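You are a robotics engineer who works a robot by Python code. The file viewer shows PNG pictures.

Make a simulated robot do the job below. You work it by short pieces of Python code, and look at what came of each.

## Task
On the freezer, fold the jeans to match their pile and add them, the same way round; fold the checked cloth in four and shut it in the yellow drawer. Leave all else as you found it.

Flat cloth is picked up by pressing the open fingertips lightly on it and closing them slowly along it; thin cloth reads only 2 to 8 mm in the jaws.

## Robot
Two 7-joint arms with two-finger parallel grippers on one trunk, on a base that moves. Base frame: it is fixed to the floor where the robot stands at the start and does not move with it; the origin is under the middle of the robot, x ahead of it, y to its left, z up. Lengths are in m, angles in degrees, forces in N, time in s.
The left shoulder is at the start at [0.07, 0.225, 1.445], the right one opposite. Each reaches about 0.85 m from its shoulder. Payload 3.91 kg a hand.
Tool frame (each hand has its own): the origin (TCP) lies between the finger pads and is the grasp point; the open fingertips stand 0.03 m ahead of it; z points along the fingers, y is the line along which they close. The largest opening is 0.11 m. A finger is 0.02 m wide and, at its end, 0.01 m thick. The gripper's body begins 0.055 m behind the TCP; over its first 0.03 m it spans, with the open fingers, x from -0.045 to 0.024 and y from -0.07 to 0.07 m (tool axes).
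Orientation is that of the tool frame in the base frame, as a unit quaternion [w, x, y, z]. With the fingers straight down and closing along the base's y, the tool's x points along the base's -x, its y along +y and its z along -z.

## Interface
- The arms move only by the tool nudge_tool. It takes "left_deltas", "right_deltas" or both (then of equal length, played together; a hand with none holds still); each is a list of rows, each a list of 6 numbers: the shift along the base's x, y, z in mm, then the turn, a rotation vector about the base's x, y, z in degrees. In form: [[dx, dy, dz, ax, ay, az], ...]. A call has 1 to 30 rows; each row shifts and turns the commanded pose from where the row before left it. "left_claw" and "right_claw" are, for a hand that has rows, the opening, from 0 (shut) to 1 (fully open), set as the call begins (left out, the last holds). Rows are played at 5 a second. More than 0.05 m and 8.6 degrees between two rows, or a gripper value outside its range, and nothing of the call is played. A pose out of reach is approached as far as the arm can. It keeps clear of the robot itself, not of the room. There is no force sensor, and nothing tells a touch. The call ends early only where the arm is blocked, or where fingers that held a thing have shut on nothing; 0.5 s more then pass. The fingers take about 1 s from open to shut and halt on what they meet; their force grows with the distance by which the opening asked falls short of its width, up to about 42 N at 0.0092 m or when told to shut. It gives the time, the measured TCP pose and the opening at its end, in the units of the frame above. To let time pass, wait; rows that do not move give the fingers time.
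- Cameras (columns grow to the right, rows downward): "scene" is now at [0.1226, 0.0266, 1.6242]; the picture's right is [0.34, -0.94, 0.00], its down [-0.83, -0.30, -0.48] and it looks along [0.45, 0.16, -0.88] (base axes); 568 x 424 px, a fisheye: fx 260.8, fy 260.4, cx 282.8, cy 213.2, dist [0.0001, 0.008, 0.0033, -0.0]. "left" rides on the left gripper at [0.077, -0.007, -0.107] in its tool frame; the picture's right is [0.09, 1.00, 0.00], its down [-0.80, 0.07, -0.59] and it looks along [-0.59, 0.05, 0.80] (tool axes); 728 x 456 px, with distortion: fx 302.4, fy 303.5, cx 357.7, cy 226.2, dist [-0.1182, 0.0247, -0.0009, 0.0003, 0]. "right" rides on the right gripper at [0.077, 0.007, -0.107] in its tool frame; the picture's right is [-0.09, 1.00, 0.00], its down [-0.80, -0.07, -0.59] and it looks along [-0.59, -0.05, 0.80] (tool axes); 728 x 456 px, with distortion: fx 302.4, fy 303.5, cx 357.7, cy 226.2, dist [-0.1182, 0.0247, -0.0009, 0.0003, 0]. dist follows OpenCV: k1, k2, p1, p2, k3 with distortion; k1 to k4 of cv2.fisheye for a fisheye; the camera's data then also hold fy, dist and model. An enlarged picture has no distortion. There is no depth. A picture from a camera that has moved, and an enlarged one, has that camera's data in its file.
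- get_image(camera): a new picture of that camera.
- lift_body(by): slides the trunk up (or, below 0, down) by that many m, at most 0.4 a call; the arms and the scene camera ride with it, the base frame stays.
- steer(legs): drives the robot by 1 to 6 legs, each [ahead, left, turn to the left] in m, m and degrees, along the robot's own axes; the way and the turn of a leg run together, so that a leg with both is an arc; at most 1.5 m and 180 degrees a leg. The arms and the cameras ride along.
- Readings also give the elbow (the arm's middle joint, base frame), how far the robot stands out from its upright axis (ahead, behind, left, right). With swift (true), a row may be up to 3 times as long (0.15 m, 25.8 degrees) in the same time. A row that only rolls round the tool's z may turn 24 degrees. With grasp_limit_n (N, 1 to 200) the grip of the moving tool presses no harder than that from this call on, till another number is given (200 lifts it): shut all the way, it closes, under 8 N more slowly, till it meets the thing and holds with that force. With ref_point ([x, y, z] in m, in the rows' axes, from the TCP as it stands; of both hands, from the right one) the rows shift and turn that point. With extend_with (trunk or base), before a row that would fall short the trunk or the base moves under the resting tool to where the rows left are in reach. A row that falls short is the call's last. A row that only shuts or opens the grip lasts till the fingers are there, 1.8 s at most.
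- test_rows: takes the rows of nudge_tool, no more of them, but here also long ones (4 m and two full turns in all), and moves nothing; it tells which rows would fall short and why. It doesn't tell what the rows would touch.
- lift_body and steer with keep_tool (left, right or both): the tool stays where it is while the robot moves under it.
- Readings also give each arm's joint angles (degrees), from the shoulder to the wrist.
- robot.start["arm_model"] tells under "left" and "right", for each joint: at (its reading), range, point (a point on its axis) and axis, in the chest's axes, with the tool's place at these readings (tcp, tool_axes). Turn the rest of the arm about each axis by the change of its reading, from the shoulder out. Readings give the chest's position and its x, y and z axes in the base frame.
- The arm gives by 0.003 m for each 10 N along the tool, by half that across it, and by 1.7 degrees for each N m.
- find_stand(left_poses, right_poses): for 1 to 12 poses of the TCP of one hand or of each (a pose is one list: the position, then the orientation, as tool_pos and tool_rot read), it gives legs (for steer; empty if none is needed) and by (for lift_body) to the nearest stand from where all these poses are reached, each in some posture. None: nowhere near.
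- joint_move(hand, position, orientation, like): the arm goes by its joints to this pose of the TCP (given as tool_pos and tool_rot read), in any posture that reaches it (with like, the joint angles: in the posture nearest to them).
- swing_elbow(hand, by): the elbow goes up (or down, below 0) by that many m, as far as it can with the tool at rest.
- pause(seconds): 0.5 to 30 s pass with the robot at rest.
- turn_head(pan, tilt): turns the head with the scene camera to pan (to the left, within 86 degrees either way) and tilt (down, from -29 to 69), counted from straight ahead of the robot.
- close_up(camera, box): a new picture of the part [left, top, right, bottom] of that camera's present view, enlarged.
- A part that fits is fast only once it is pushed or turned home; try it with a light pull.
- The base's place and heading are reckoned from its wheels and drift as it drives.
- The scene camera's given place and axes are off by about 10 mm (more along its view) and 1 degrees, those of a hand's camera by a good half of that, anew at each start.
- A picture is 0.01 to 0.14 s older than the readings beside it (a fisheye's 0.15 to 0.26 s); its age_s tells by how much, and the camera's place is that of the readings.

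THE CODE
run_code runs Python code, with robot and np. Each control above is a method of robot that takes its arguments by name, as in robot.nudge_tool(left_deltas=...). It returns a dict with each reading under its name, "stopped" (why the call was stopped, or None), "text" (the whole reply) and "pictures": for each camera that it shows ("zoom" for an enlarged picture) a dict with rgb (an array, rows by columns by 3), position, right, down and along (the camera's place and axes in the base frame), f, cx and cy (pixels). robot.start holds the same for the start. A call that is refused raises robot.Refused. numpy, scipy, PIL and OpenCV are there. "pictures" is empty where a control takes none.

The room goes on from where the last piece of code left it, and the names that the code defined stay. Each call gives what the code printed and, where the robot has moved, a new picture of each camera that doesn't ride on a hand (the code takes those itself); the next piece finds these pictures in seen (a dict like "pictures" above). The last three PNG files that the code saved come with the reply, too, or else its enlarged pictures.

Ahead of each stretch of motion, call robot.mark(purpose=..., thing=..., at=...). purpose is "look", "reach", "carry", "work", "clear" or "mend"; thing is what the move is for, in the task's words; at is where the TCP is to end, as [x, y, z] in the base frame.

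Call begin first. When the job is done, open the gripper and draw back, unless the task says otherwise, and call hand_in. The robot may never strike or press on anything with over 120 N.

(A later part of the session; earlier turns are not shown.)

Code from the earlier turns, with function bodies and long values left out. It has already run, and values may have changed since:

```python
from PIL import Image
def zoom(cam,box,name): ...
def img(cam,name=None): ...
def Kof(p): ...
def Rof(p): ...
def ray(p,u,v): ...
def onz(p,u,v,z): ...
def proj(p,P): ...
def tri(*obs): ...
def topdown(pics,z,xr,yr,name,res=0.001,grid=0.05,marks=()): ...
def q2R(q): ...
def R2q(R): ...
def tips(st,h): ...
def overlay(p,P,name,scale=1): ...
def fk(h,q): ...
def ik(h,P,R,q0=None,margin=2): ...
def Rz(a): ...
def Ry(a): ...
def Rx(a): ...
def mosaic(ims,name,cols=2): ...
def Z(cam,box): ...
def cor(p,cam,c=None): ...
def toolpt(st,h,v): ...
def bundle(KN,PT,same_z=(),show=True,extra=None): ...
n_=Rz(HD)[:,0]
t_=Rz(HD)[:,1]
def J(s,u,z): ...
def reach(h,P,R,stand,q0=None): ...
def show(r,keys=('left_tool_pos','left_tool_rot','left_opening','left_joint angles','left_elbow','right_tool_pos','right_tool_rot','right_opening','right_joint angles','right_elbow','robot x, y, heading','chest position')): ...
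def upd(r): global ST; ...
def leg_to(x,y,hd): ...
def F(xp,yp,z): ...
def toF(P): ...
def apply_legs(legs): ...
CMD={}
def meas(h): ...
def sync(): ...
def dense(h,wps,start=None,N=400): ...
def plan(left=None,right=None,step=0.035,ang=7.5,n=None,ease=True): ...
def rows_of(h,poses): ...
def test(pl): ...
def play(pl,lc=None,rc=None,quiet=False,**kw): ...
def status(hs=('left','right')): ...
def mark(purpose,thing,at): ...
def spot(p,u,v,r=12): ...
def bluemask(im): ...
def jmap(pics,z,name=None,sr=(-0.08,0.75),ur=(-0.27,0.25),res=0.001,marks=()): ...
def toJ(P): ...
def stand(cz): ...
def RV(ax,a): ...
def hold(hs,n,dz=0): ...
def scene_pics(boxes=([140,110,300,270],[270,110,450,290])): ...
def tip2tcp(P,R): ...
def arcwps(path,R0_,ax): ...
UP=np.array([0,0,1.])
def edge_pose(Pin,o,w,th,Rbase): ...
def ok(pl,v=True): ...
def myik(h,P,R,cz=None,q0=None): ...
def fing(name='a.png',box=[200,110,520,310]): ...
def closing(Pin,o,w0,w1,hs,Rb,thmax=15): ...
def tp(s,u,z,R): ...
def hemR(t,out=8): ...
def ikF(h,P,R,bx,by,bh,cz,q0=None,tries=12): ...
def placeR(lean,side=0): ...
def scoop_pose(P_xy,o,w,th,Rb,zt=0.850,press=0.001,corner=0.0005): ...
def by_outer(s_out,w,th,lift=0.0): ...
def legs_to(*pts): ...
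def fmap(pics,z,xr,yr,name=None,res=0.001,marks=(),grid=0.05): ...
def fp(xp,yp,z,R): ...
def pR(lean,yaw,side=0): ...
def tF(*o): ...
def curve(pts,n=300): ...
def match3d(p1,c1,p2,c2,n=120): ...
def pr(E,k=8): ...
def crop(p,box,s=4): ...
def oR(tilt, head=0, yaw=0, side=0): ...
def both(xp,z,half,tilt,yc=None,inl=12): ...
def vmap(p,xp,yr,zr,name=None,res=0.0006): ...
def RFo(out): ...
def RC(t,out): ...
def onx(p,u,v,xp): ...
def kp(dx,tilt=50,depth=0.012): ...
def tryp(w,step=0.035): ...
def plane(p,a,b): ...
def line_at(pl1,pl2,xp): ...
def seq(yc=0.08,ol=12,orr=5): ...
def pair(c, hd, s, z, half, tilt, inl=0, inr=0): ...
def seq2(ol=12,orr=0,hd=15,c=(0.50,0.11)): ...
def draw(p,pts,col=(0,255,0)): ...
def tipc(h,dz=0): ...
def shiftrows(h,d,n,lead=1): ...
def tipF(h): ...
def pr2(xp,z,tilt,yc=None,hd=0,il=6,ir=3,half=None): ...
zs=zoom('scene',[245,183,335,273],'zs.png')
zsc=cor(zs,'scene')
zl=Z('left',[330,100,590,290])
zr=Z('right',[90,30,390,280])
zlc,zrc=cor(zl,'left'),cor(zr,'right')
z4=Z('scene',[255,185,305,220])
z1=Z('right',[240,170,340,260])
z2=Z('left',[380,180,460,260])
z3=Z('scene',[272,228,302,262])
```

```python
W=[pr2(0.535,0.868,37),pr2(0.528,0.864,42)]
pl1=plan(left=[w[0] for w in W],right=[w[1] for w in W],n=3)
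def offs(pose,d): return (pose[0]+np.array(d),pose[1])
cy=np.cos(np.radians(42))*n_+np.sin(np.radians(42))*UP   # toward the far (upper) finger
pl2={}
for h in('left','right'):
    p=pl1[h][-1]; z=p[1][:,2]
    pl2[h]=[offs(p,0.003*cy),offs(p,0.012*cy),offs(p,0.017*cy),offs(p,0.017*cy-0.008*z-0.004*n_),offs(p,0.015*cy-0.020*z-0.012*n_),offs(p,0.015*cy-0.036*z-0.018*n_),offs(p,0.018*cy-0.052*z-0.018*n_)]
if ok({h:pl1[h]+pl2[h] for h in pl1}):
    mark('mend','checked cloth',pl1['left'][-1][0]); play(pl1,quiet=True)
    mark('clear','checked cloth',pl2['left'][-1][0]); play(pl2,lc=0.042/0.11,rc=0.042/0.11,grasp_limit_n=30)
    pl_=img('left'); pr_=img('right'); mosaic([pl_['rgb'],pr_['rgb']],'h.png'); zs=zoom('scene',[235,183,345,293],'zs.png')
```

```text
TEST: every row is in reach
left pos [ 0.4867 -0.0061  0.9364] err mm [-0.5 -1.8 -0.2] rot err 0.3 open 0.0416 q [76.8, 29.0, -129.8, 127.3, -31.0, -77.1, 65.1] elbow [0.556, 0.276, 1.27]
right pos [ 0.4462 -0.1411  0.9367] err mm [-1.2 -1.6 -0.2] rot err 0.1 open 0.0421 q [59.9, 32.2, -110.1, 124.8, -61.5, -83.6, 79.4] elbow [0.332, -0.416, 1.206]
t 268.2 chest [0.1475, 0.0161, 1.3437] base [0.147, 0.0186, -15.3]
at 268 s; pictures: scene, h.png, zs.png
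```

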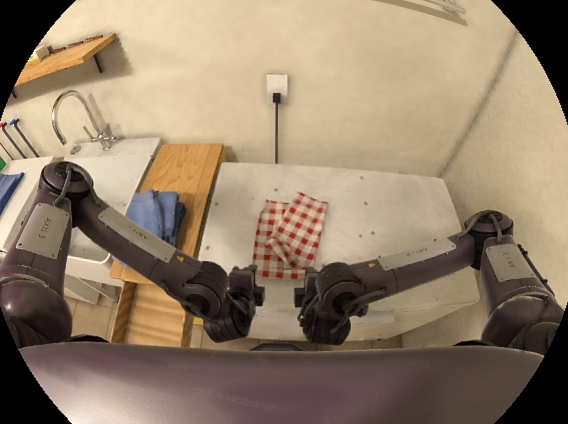

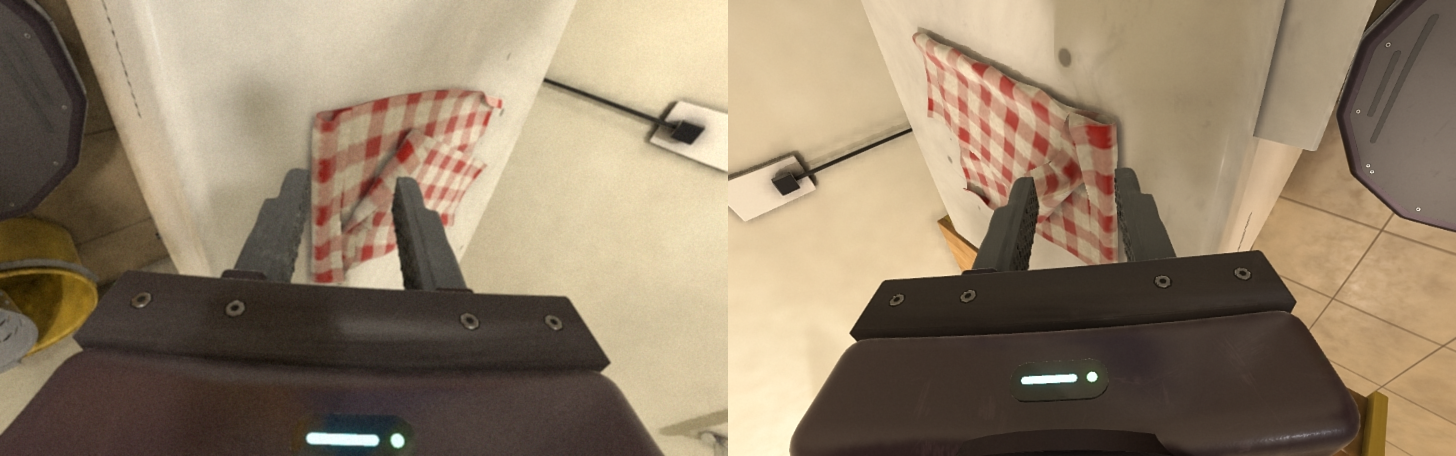

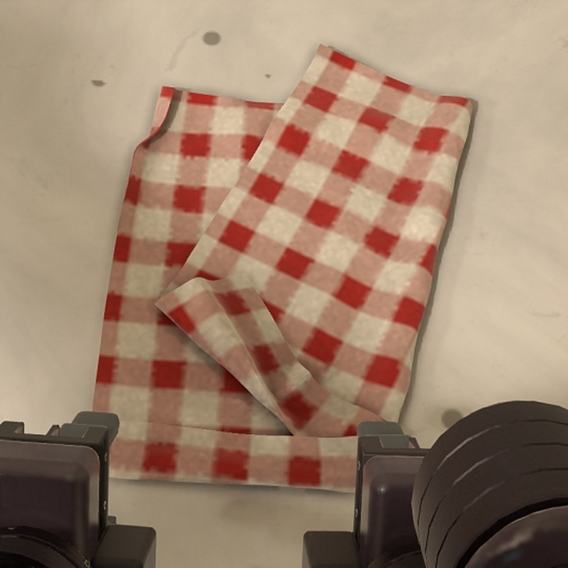

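```python
zsc=cor(zs,'scene'); fmap([zsc],0.854,(0.46,0.84),(-0.11,0.19),'m.png',res=0.0004)
zl=Z('left',[280,90,440,200]); zr=Z('right',[290,90,430,200]); mosaic([zl['rgb'],zr['rgb']],'h.png')
```

```text
at 268 s; pictures: m.png, h.png
```

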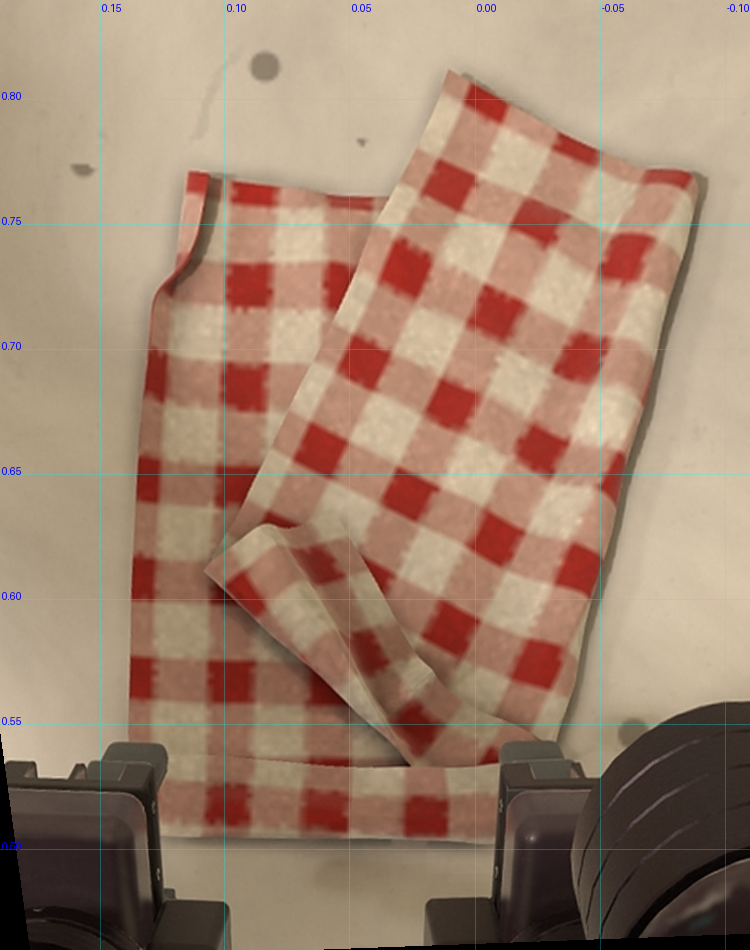

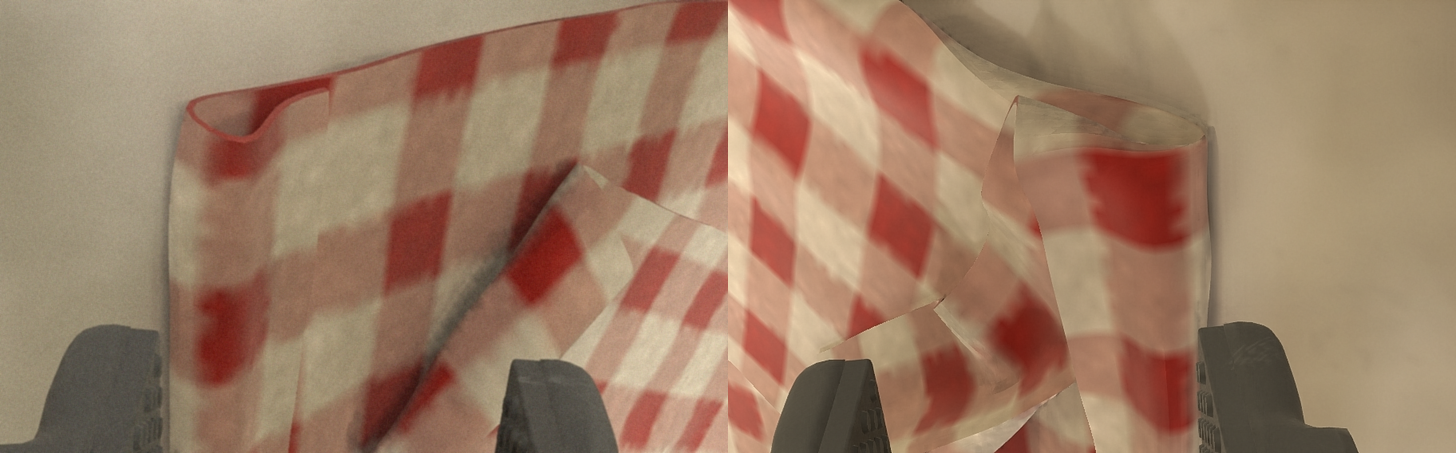

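```python
def sw(xp,zl_,zr_,t): return fp(xp,0.112,zl_,oR(t,0,-90,-4)), fp(xp,-0.016,zr_,oR(t,0,90,3))
W=[sw(0.515,0.892,0.894,20),sw(0.530,0.868,0.870,4),sw(0.529,0.8545,0.8565,1)]
pl1=plan(left=[w[0] for w in W],right=[w[1] for w in W],step=0.02,ang=8)
xs=[0.522,0.510,0.497,0.484,0.471,0.460]
pl2={'left':[sw(x,0.8542,0.856,1)[0] for x in xs]+[sw(0.453,0.865,0.867,1)[0],sw(0.455,0.89,0.89,1)[0],sw(0.46,0.905,0.905,1)[0]],
     'right':[sw(x,0.8542,0.856,1)[1] for x in xs]+[sw(0.453,0.865,0.867,1)[1],sw(0.455,0.89,0.89,1)[1],sw(0.46,0.905,0.905,1)[1]]}
if ok({h:pl1[h]+pl2[h] for h in pl1}):
    mark('mend','checked cloth',pl2['left'][5][0]); play(pl1,lc=0.03/0.11,rc=0.03/0.11)
    zl=Z('left',[240,100,480,250]); zr=Z('right',[230,100,470,250]); mosaic([zl['rgb'],zr['rgb']],'h.png'); print(tipF('left'),tipF('right'))
```

```text
TEST: every row is in reach
left pos [ 0.5385 -0.0406  0.8843] err mm [-0.8 -1.8 -0.1] rot err 0.1 open 0.0301 q [60.5, 26.0, -91.1, 94.4, -72.4, -26.5, 62.2] elbow [0.534, 0.262, 1.207]
right pos [ 0.5013 -0.1662  0.8865] err mm [-1. -1.  0.] rot err 0.2 open 0.0301 q [66.3, 31.1, -98.3, 98.9, -68.8, -22.8, 65.4] elbow [0.351, -0.415, 1.235]
t 270.2 chest [0.1491, 0.0157, 1.3446] base [0.147, 0.0186, -15.3]
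[0.5288 0.1101 0.8544] [ 0.5282 -0.0173  0.8565]
at 270 s; pictures: scene, h.png
```

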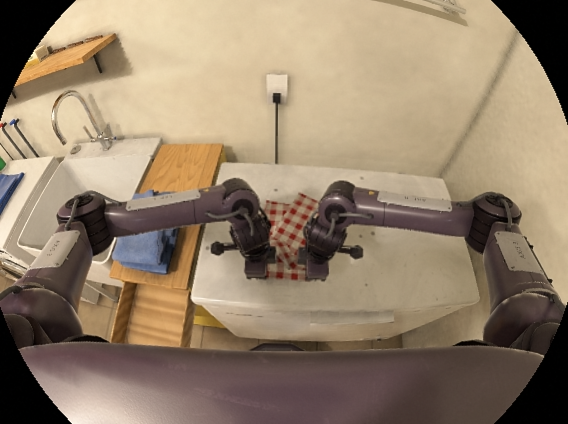

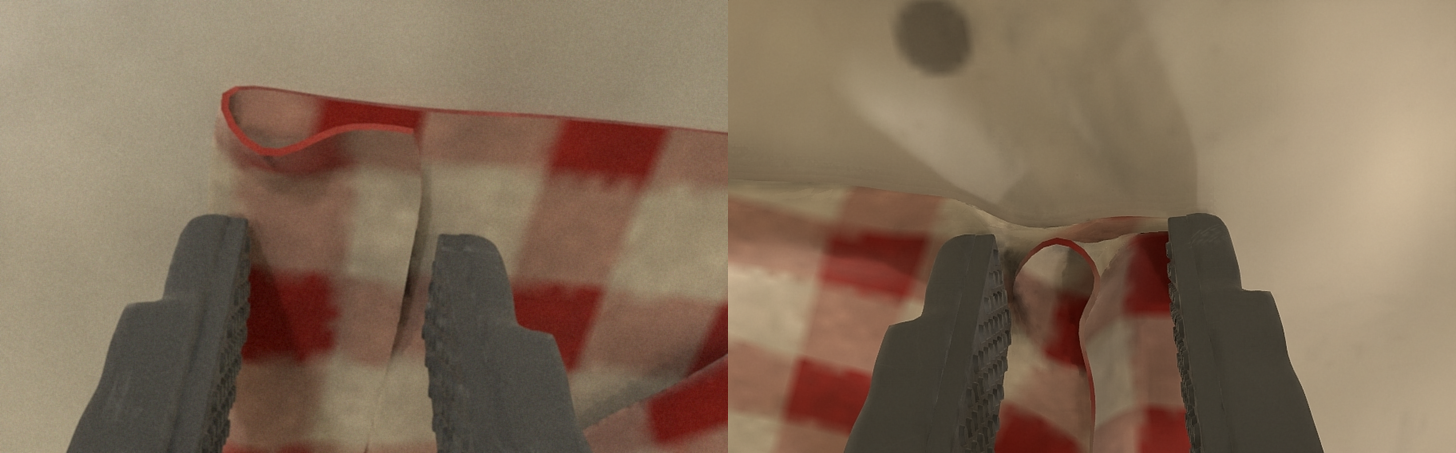

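```python
play(pl2)
pl_=img('left'); pr_=img('right'); mosaic([pl_['rgb'],pr_['rgb']],'h.png'); zs=Z('scene',[235,183,345,303]); zsc=cor(zs,'scene'); _=fmap([zsc],0.854,(0.42,0.84),(-0.11,0.19),'m.png',res=0.0005)
```

```text
left pos [ 0.4719 -0.0211  0.9344] err mm [-1.1 -1.6 -0.5] rot err 0.0 open 0.0301 q [72.8, 28.0, -102.1, 114.6, -73.1, -23.0, 82.9] elbow [0.554, 0.267, 1.258]
right pos [ 0.4354 -0.147   0.9345] err mm [-0.7 -1.2 -0.5] rot err 0.2 open 0.0301 q [73.4, 33.8, -103.1, 117.8, -73.0, -23.3, 82.7] elbow [0.353, -0.429, 1.264]
t 272.6 chest [0.1491, 0.0157, 1.3431] base [0.147, 0.0186, -15.3]
at 273 s; pictures: scene, h.png, m.png
```

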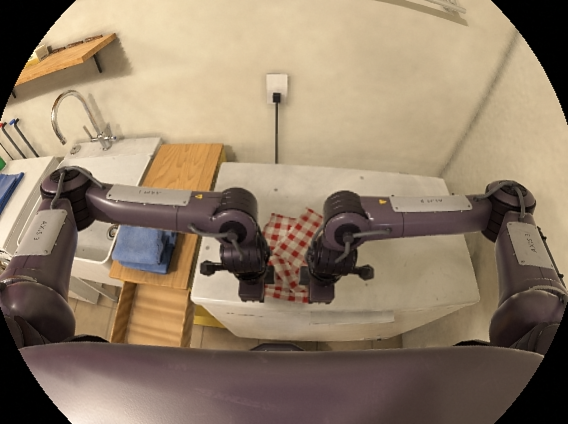

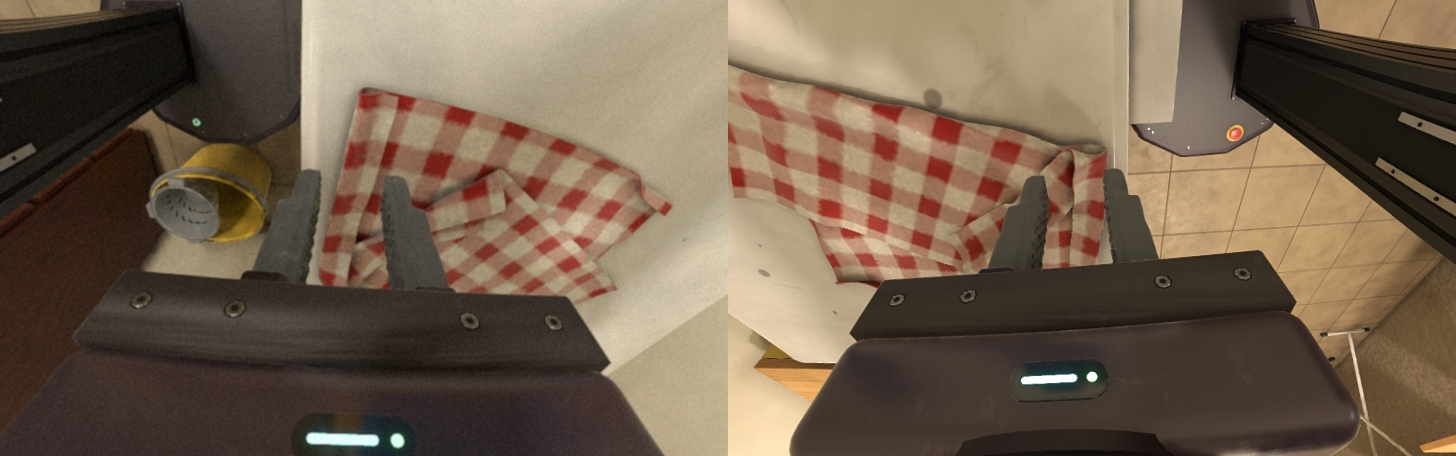

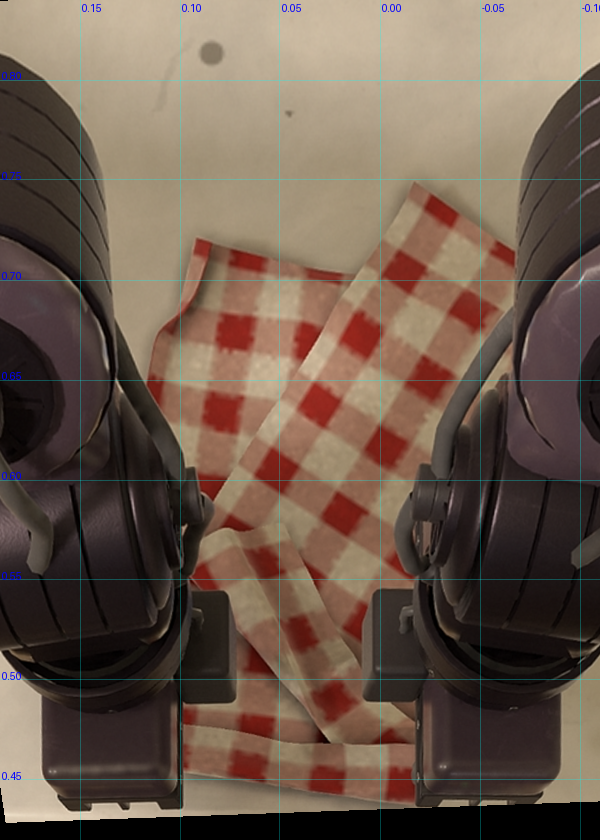

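```python
zl=Z('left',[520,150,700,320]); zr=Z('right',[0,130,200,310]); zs=Z('scene',[255,195,335,255])
zlc,zrc,zsc=cor(zl,'left'),cor(zr,'right'),cor(zs,'scene')
mosaic([zl['rgb'],zr['rgb'],zs['rgb']],'h.png')
_=fmap([zsc],0.852,(0.64,0.80),(-0.10,0.14),'m.png',res=0.0003,grid=0.02)
```

```text
at 273 s; pictures: h.png, m.png
```

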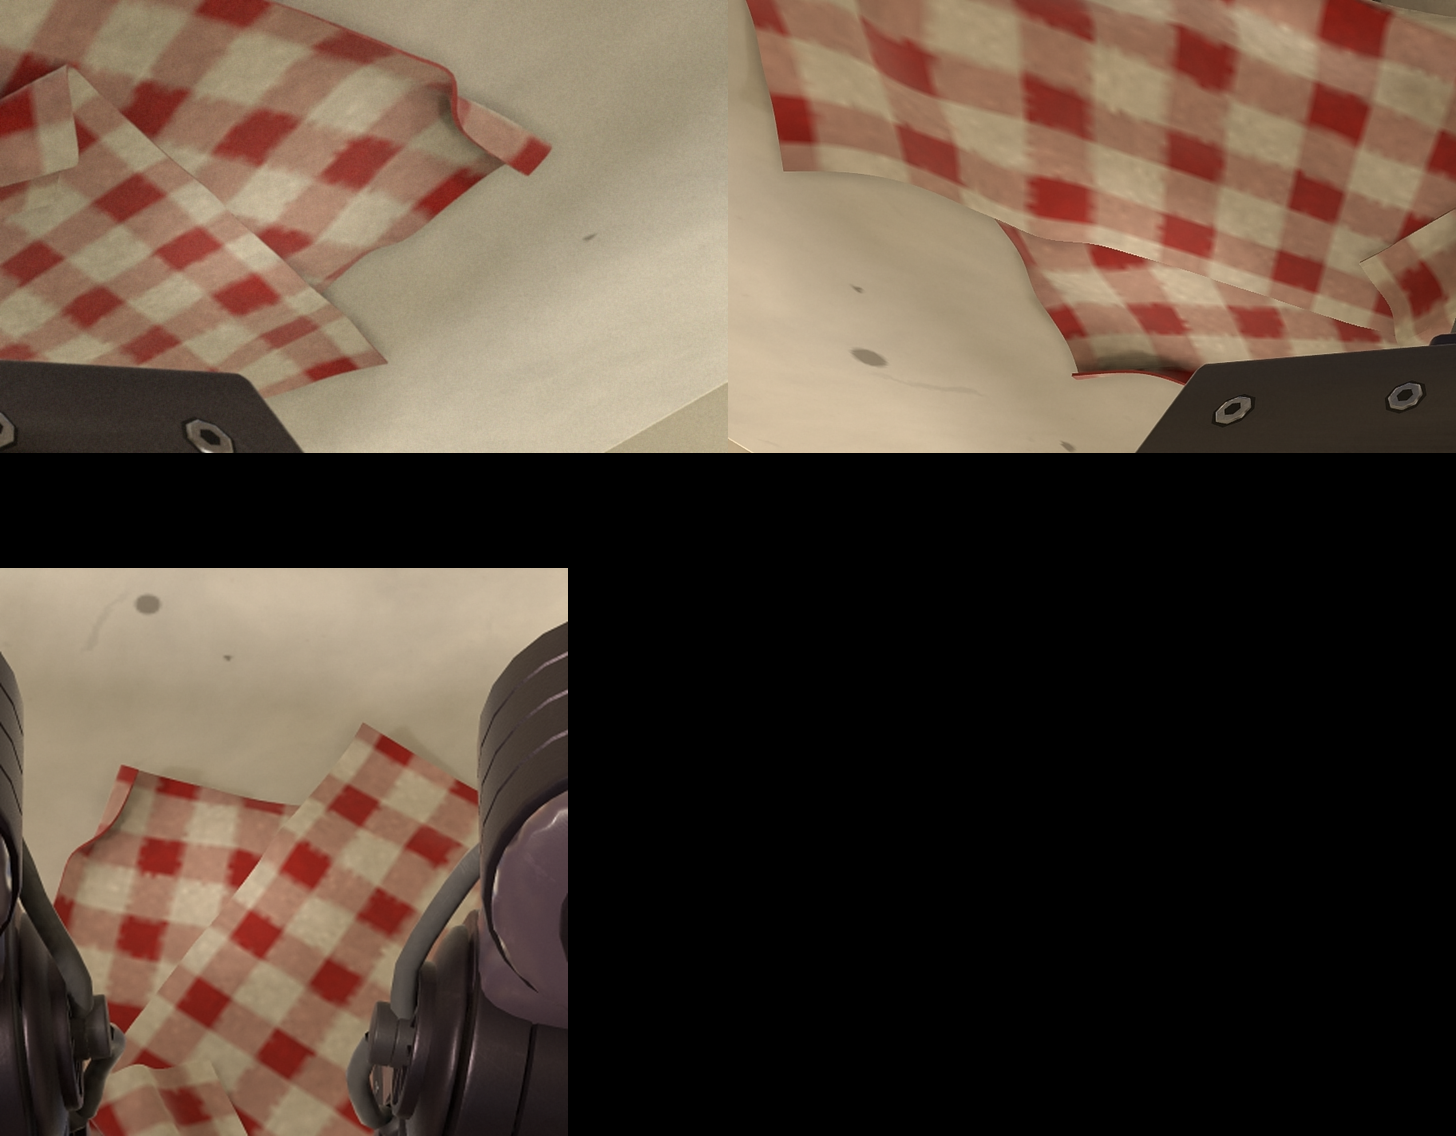

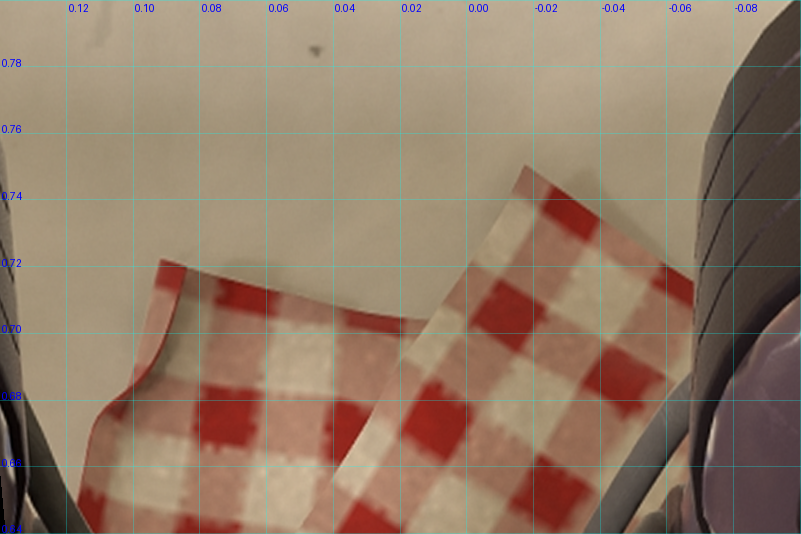

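```python
o3=np.array([0.83,-0.56]); o3/=np.linalg.norm(o3); e3=np.array([o3[1],-o3[0]]); print(e3)
c3=np.array([0.750,-0.0175]); g3=c3+0.012*e3-0.018*o3; print(g3)
R3=oR(0,-34,90,3)
Rw=[fp(0.56,-0.03,0.92,oR(1,-12,90,3)),fp(0.68,-0.02,0.905,oR(0,-30,90,3)),fp(g3[0],g3[1],0.876,R3)]
Lw=[fp(0.52,0.16,0.925,oR(1,0,-65,-6)),fp(0.60,0.195,0.93,oR(2,0,-35,-8)),fp(0.655,0.20,0.925,oR(4,0,-13,-8))]
pl=plan(left=Lw,right=Rw,step=0.03,ang=8); print(len(pl['left']))
if ok(pl):
    mark('mend','checked cloth',pl['right'][-1][0]); play(pl,lc=0.035/0.11,rc=0.03/0.11)
    zr=Z('right',[250,110,450,240]); zrc=cor(zr,'right'); dz=0.851-tipF('right')[2]
    b=draw(zrc,tipc('right')); b=draw({**zrc,'rgb':b},tipc('right',dz),(0,0,255)); pl_=img('left'); mosaic([pl_['rgb'],b],'h.png'); print(tipF('right'))
```

```text
[-0.55930131 -0.82896444]
[ 0.72836702 -0.01738015]
12
TEST: every row is in reach
left pos [0.6838 0.0112 0.9535] err mm [-0.2 -1.5 -1.1] rot err 0.2 open 0.0352 q [75.6, 35.5, -92.7, 85.1, -69.1, -8.3, 122.8] elbow [0.551, 0.304, 1.28]
right pos [ 0.693  -0.2228  0.9055] err mm [-0.  -0.7 -0.5] rot err 0.2 open 0.0301 q [76.3, 9.8, -102.2, 48.2, -66.9, 0.0, 74.9] elbow [0.424, -0.325, 1.27]
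t 275.9 chest [0.151, 0.0162, 1.3445] base [0.147, 0.0186, -15.3]
[ 0.7287 -0.018   0.8755]
at 276 s; pictures: scene, h.png
```

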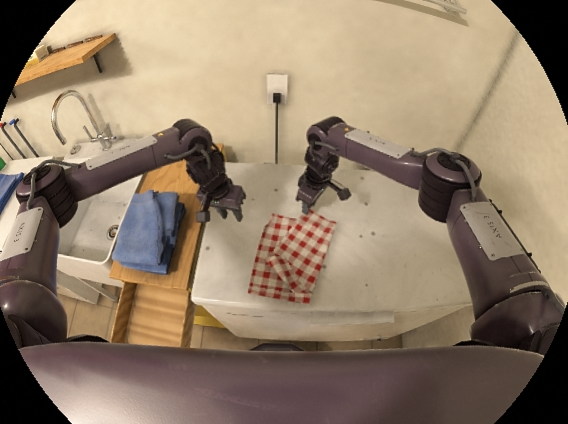

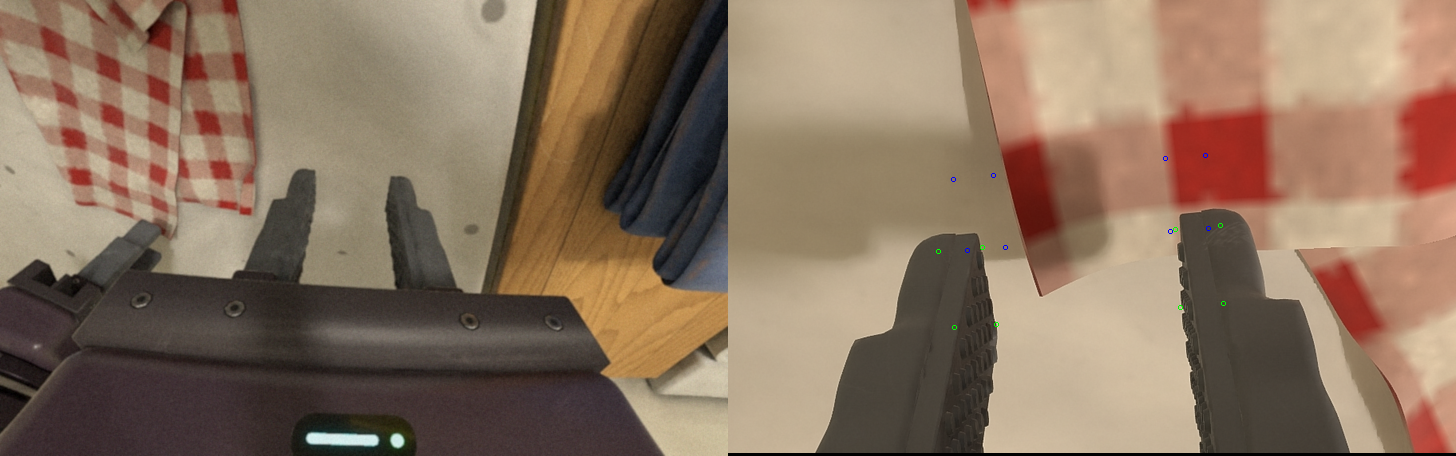

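```python
print(tF((zrc,314,295),(zsc,363,155)), tF((zrc,314,295),(zlc,388,362)))
zl2=Z('left',[130,170,280,260]); zl2c=cor(zl2,'left'); Image.fromarray(zl2['rgb']).save('h.png')
_=fmap([zrc],0.855,(0.69,0.77),(-0.06,0.03),'m.png',res=0.0002,grid=0.01)
```

```text
(array([ 0.7398, -0.0159,  0.8667]), [0.0001, 0.0001]) (array([ 0.7416, -0.0139,  0.8611]), [0.0008, 0.0008])
at 276 s; pictures: h.png, m.png
```

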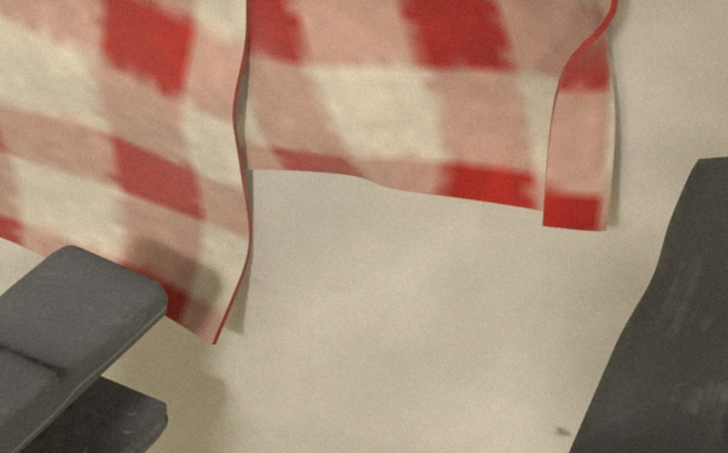

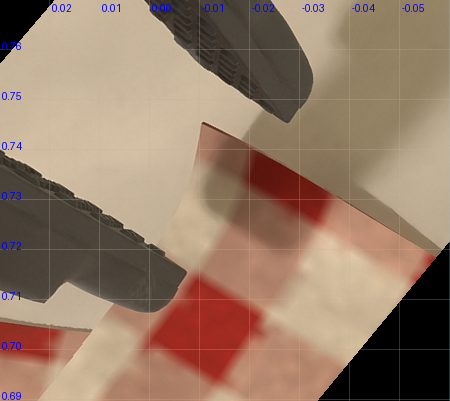

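```python
o3=np.array([0.866,-0.5]); g3=np.array([0.7240,-0.021]); R3=oR(0,-30,90,3)
pl=plan(right=[fp(g3[0]+0.001,g3[1],0.866,R3),fp(g3[0],g3[1],0.8502,R3)],n=4)
mark('mend','checked cloth',pl['right'][-1][0]); play(pl)
zr0=Z('right',[250,110,450,240])
pl={'right':shiftrows('right',-0.008*(o3[0]*n_+o3[1]*t_),10)}
play(pl,rc=0,grasp_limit_n=10)
zr=Z('right',[250,110,450,240]); zl=Z('left',[100,150,280,280]); mosaic([zr0['rgb'],zr['rgb'],zl['rgb']],'h.png')
```

```text
right pos [ 0.6875 -0.2256  0.8821] err mm [-0.4 -1.2  1.9] rot err 0.1 open 0.0301 q [74.2, 9.0, -103.9, 45.6, -64.3, 0.9, 69.8] elbow [0.422, -0.32, 1.259]
t 277.1 chest [0.15, 0.0164, 1.3447] base [0.147, 0.0186, -15.3]
right pos [ 0.6824 -0.2199  0.8821] err mm [ 0.1 -1.2  1.9] rot err 0.3 open 0.0025 q [74.1, 9.8, -103.4, 48.3, -64.5, -0.6, 70.9] elbow [0.42, -0.324, 1.2581]
t 281.4 chest [0.1504, 0.0162, 1.3446] base [0.147, 0.0186, -15.3]
at 281 s; pictures: scene, h.png
```

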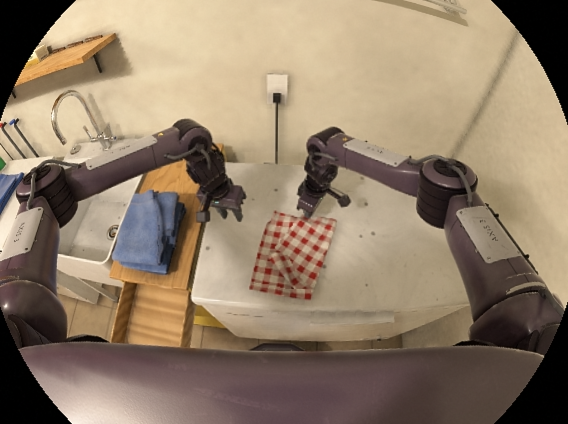

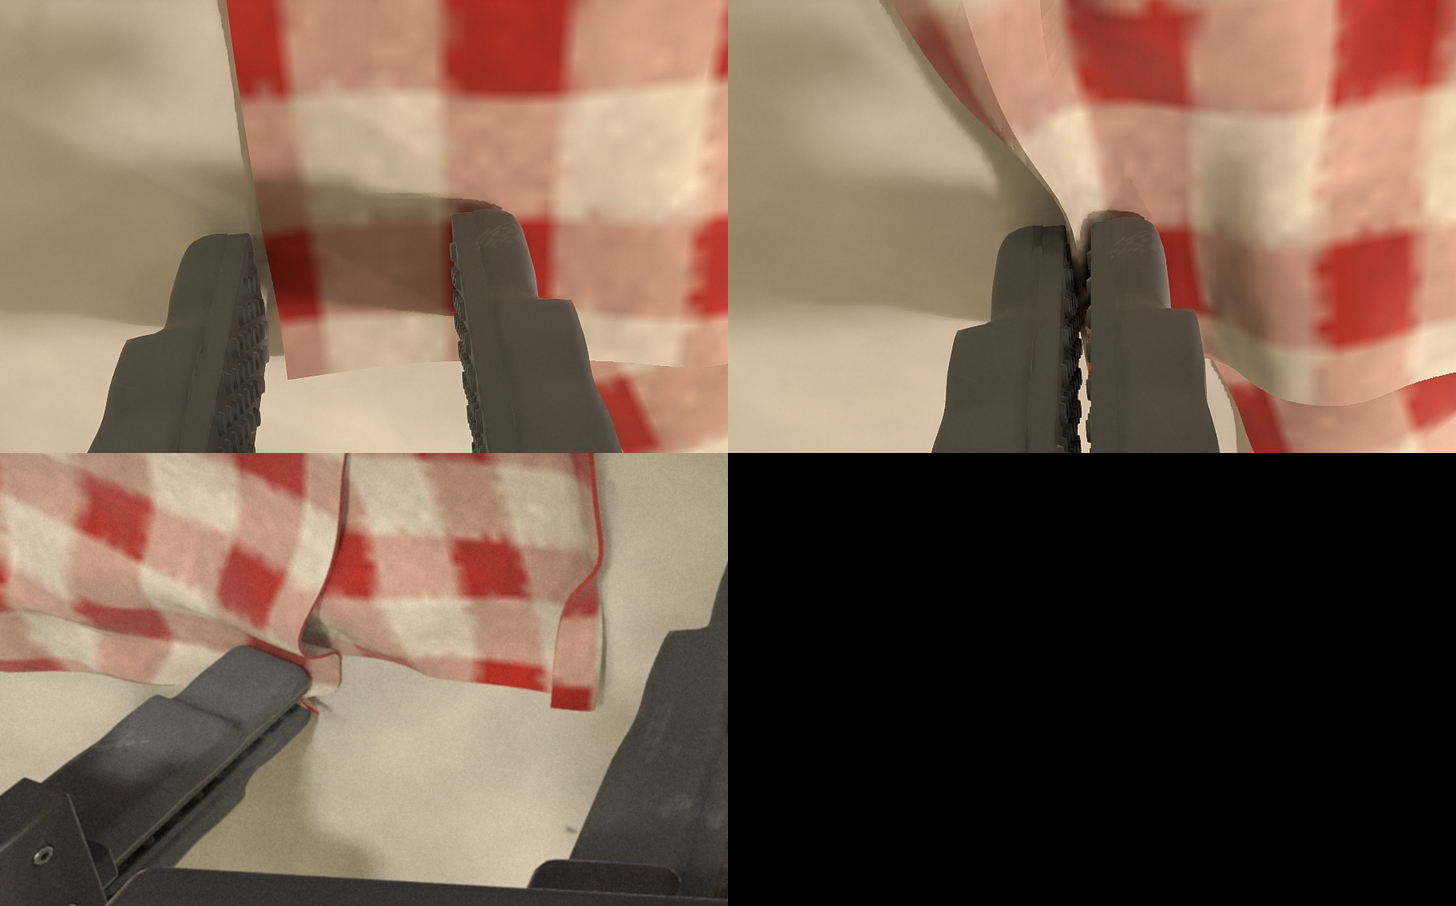

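```python
def oY(tilt,yaw,side=0): return oR(tilt,0,yaw,side)
R2=oR(2,-13,0,-2)
Rw=[fp(0.716,-0.019,0.875,oY(0,64,3)),fp(0.712,-0.06,0.93,oY(2,95,3)),fp(0.70,-0.115,0.955,oY(4,135,3))]
Lw=[fp(0.66,0.195,0.925,oR(4,-13,0,-8)),fp(0.69,0.14,0.91,oR(3,-13,0,-5)),fp(0.703,0.084,0.885,R2)]
pl=plan(left=Lw,right=Rw,step=0.03,ang=8.2); print(len(pl['left']))
if ok(pl):
    mark('mend','checked cloth',pl['left'][-1][0]); play(pl,lc=0.035/0.11,rc=0,grasp_limit_n=28)
    zl=Z('left',[260,90,460,230]); zlc=cor(zl,'left'); dz=0.851-tipF('left')[2]
    b=draw(zlc,tipc('left')); b=draw({**zlc,'rgb':b},tipc('left',dz),(0,0,255)); pr_=img('right'); mosaic([b,pr_['rgb']],'h.png'); print(tipF('left'))
    zs=zoom('scene',[235,183,365,313],'zs.png'); zsc=cor(zs,'scene')
```

```text
11
TEST: every row is in reach
left pos [ 0.6971 -0.1173  0.9145] err mm [-0.8 -2.  -0.5] rot err 0.1 open 0.0352 q [74.5, 2.5, -96.7, 47.3, -71.0, -6.0, 120.3] elbow [0.548, 0.134, 1.262]
right pos [ 0.6359 -0.3091  0.9847] err mm [-1.2 -1.3 -0.2] rot err 0.1 open 0.0023 q [95.5, 32.3, -117.2, 81.6, -61.6, 6.6, 6.5] elbow [0.368, -0.427, 1.36]
t 284.8 chest [0.1504, 0.0144, 1.3441] base [0.147, 0.0186, -15.3]
[0.7028 0.0818 0.8845]
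at 285 s; pictures: scene, h.png, zs.png
```

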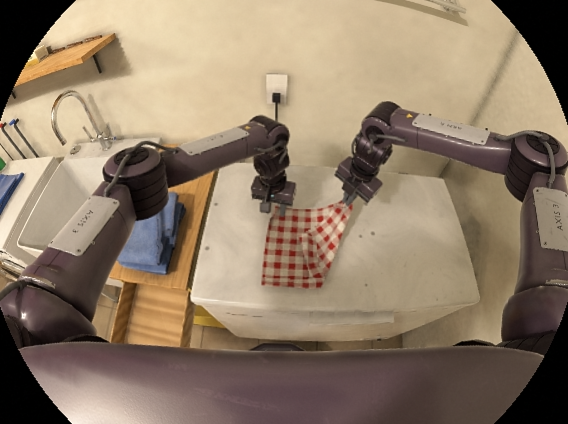

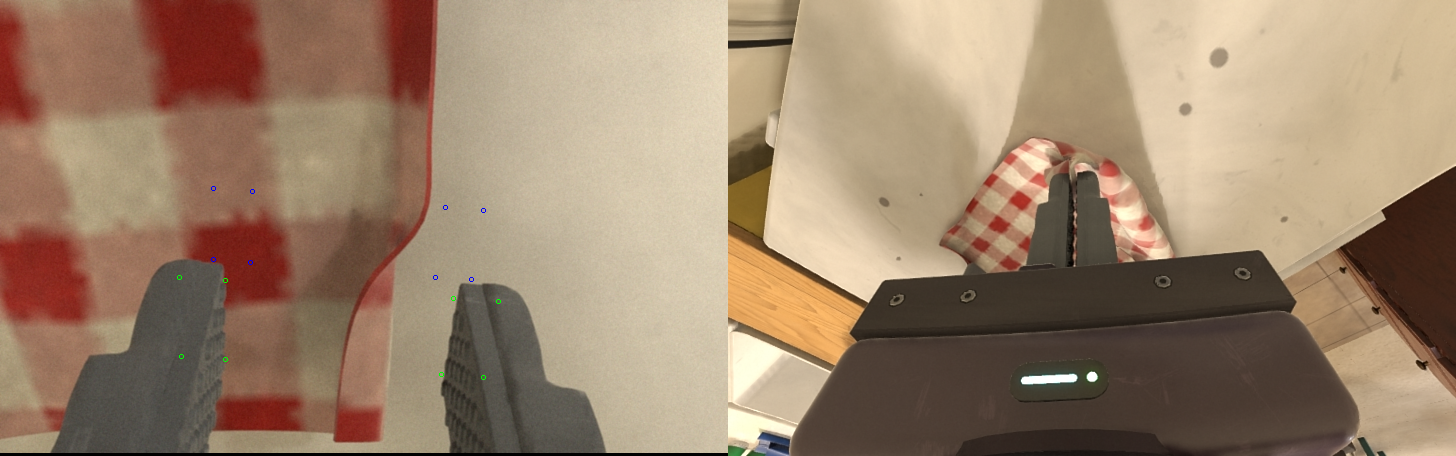

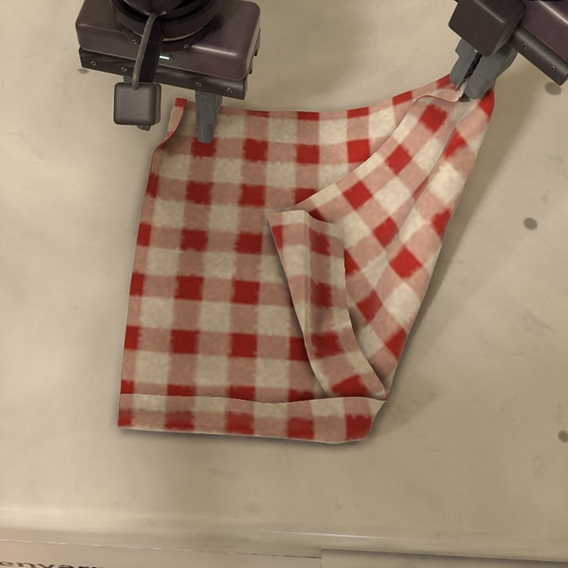

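```python
print(tF((zlc,335,440),(zsc,188,100)),tF((zlc,382,440),(zsc,177,98)))
print([toF(onz(zlc,u,v,0.8515)).round(4) for u,v in[(330,432),(200,430),(392,300),(385,430),(432,100)]])
```

```text
(array([0.7483, 0.0724, 0.853 ]), [0.0003, 0.0003]) (array([0.7557, 0.0816, 0.8448]), [0.0004, 0.0004])
[array([0.7476, 0.0715]), array([0.7438, 0.0436]), array([0.7171, 0.0886]), array([0.7484, 0.0834]), array([0.6798, 0.0999])]
at 285 s; pictures: none, as the robot has not moved
```

```python
R2=oR(2,-9,0,-1)
pl=plan(left=[fp(0.728,0.0815,0.875,R2),fp(0.733,0.0805,0.864,R2),fp(0.733,0.0805,0.8505,R2)],n=5)
if ok(pl):
    mark('mend','checked cloth',pl['left'][-1][0]); play(pl,lc=0.028/0.11)
    z0=Z('left',[260,110,460,240]); print(tipF('left'))
    Image.fromarray(z0['rgb']).save('h.png')
```

```text
TEST: every row is in reach
left pos [ 0.7269 -0.132   0.8816] err mm [ 1.5 -4.5  1.1] rot err 0.1 open 0.0283 q [71.5, -18.5, -124.0, 11.4, -62.9, 22.1, 121.1] elbow [0.494, 0.0399, 1.245]
t 286.2 chest [0.1492, 0.0142, 1.3439] base [0.147, 0.0186, -15.3]
[0.7357 0.0767 0.8516]
at 287 s; pictures: scene, h.png
```

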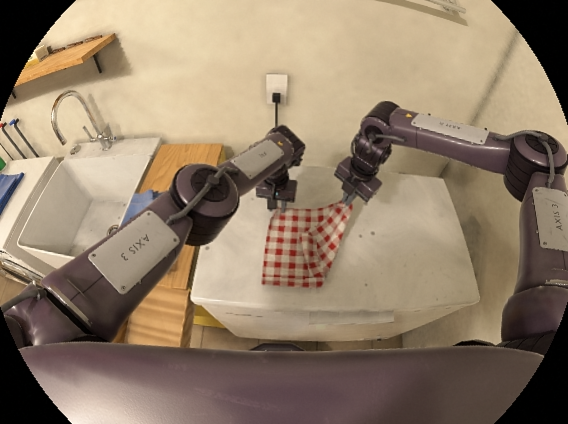

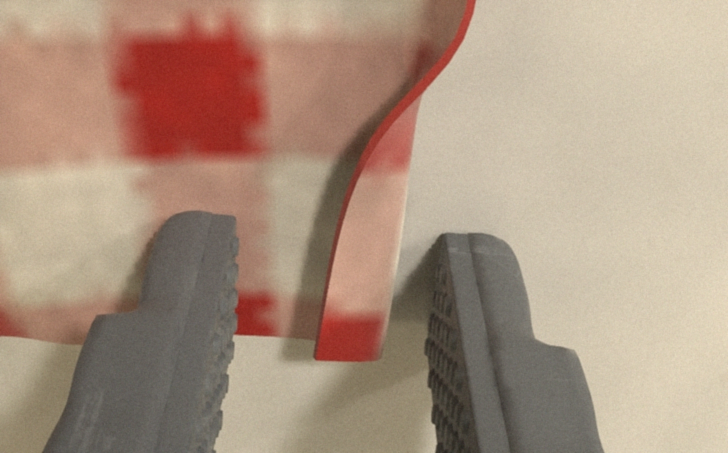

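```python
pl={'left':shiftrows('left',-0.003*n_+0.002*t_,5)}
play(pl,lc=0,grasp_limit_n=10)
z0=Z('left',[260,110,460,240]); Image.fromarray(z0['rgb']).save('h.png')
```

```text
left pos [ 0.7242 -0.1298  0.8818] err mm [ 1.1 -5.   1.3] rot err 0.1 open 0.0092 q [74.0, -13.4, -119.3, 21.4, -62.6, 16.5, 123.2] elbow [0.512, 0.061, 1.255]
t 289.5 chest [0.1495, 0.0139, 1.3436] base [0.147, 0.0186, -15.3]
at 289 s; pictures: scene, h.png
```

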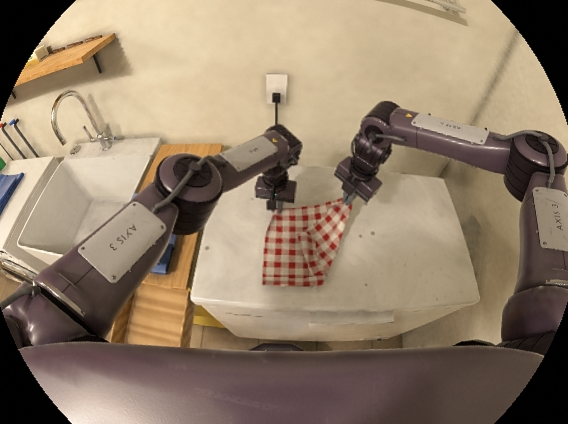

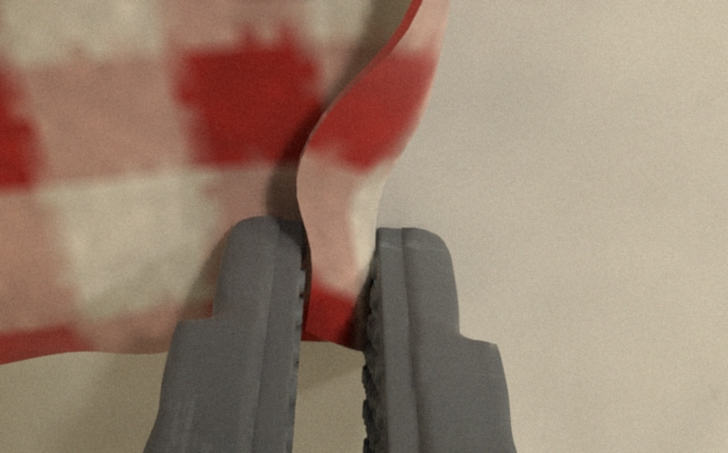

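```python
play({'left':[CMD['left']]*2},lc=0,grasp_limit_n=35)
z0=Z('left',[290,130,420,215]); Image.fromarray(z0['rgb']).save('h.png')
```

```text
left pos [ 0.7238 -0.1285  0.8819] err mm [ 0.7 -3.7  1.4] rot err 0.4 open 0.0021 q [73.9, -13.9, -119.9, 20.8, -62.9, 16.9, 123.1] elbow [0.5111, 0.059, 1.254]
t 290.2 chest [0.1491, 0.0142, 1.3436] base [0.147, 0.0186, -15.3]
at 291 s; pictures: scene, h.png
```

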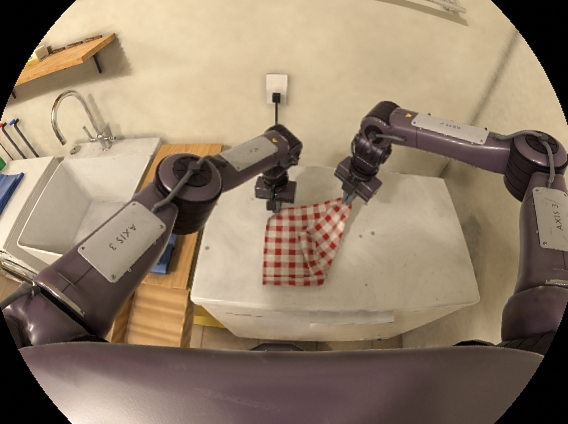

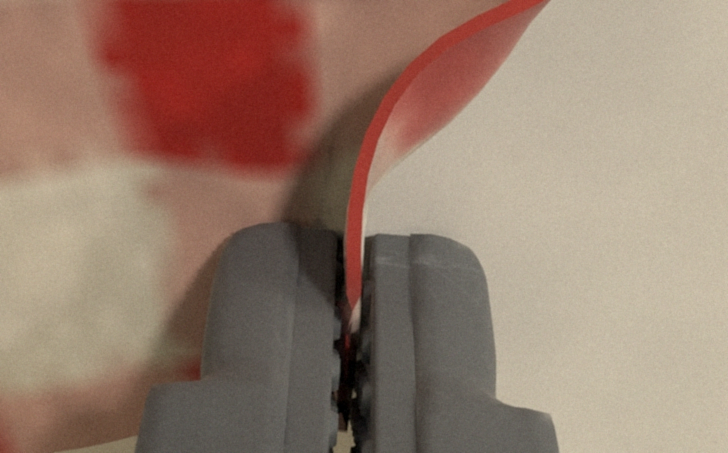

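```python
YC3=0.055
def pr3(xp,z,tilt,half=0.149,il=15,ir=3,yc=None):
    yc=YC3 if yc is None else yc
    return fp(xp,yc+half,z,oR(tilt,0,-90,-il)), fp(xp,yc-half,z,oR(tilt,0,-90,ir))
Lw=[fp(0.715,0.10,0.93,oR(4,0,-25,-5)),fp(0.67,0.16,1.05,oR(5,0,-55,-10)),fp(0.60,0.195,1.14,oR(5,0,-80,-14)),pr3(0.545,1.175,5)[0]]
Rw=[fp(0.695,-0.115,0.99,oY(4,168,3)),fp(0.665,-0.105,1.07,oY(5,205,3)),fp(0.60,-0.098,1.145,oY(5,242,3)),pr3(0.545,1.175,5)[1]]
pl=plan(left=Lw,right=Rw,step=0.035,ang=8.2); print(len(pl['left']))
print(np.round([np.linalg.norm((a[0]+0.03*a[1][:,2])-(b[0]+0.03*b[1][:,2])) for a,b in zip(pl['left'],pl['right'])],3))
if ok(pl):
    mark('mend','checked cloth',pl['left'][-1][0]); play(pl)
    pl_=img('left'); pr_=img('right'); mosaic([pl_['rgb'],pr_['rgb']],'h.png'); zs=zoom('scene',[160,140,410,330],'zs.png'); zsc=cor(zs,'scene')
```

```text
18
[0.223 0.22  0.221 0.222 0.226 0.233 0.243 0.254 0.264 0.271 0.279 0.285 0.29  0.293 0.296 0.298 0.299 0.298]
TEST: every row is in reach
left pos [0.5777 0.0499 1.2039] err mm [-2.4 -1.1  0. ] rot err 0.4 open 0.0018 q [123.8, 55.5, -104.8, 125.1, -72.8, 23.5, 72.3] elbow [0.484, 0.403, 1.443]
right pos [ 0.4925 -0.2438  1.2057] err mm [-1.3  0.2  0.9] rot err 0.3 open 0.0025 q [139.7, 44.2, -120.6, 125.5, -70.8, 27.1, -101.0] elbow [0.25, -0.449, 1.511]
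t 294.7 chest [0.1486, 0.016, 1.3439] base [0.147, 0.0186, -15.3]
at 297 s; pictures: scene, h.png, zs.png
```

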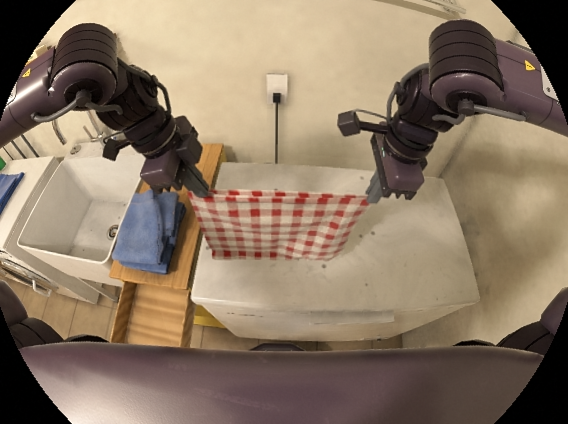

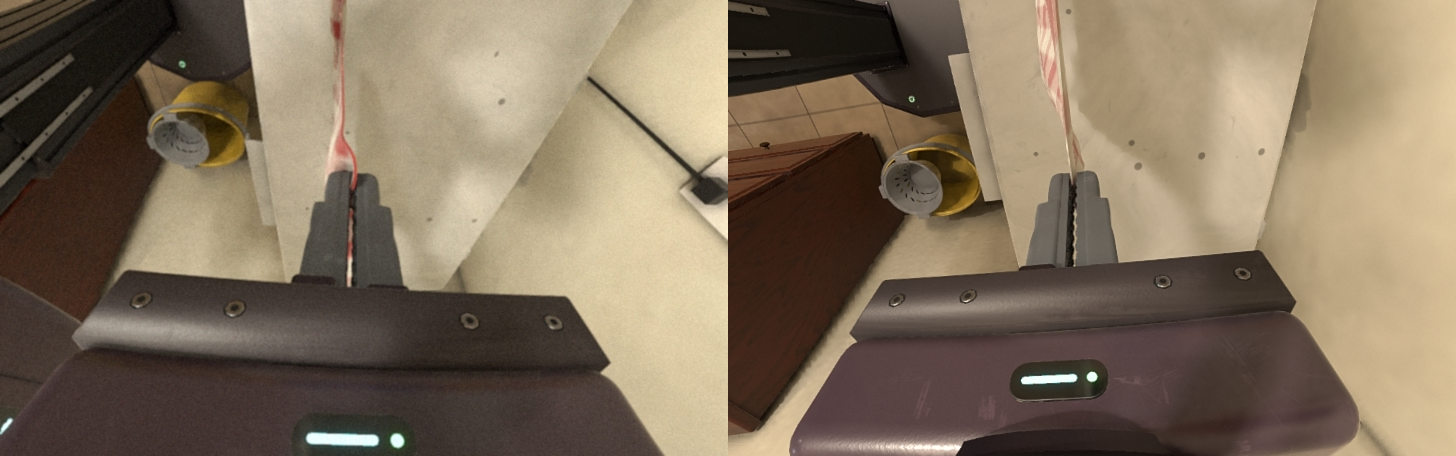

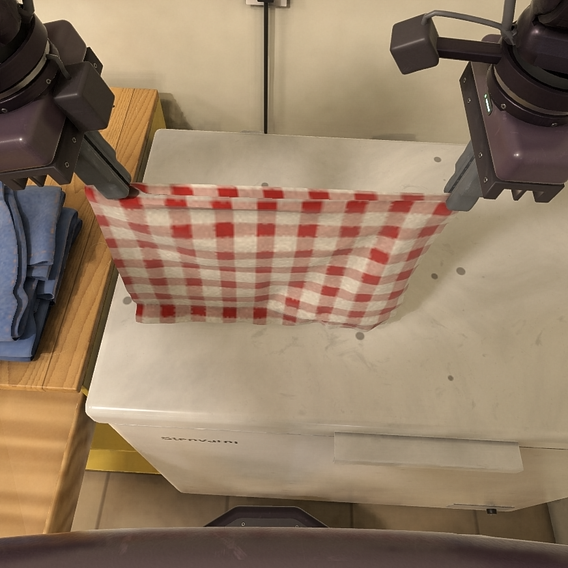

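```python
z1=Z('scene',[180,175,290,275]); z2=Z('scene',[280,175,390,275]); mosaic([z1['rgb'],z2['rgb']],'zs.png')
z3=Z('left',[260,0,440,200]); z4=Z('right',[250,0,430,200]); mosaic([z3['rgb'],z4['rgb']],'h.png')
print(tipF('left'),tipF('right'))
for u,v in[(137,322),(250,324),(378,328),(88,187),(250,186),(446,200)]: print(onx(zsc,u,v,0.543))
```

```text
[0.5431 0.2021 1.1751] [ 0.5436 -0.0941  1.1758]
[0.543  0.2469 0.8815]
[0.543  0.0916 0.8892]
[ 0.543  -0.0821  0.892 ]
[0.543  0.228  1.1785]
[0.543  0.0844 1.1886]
[ 0.543  -0.0886  1.1793]
at 297 s; pictures: zs.png, h.png
```

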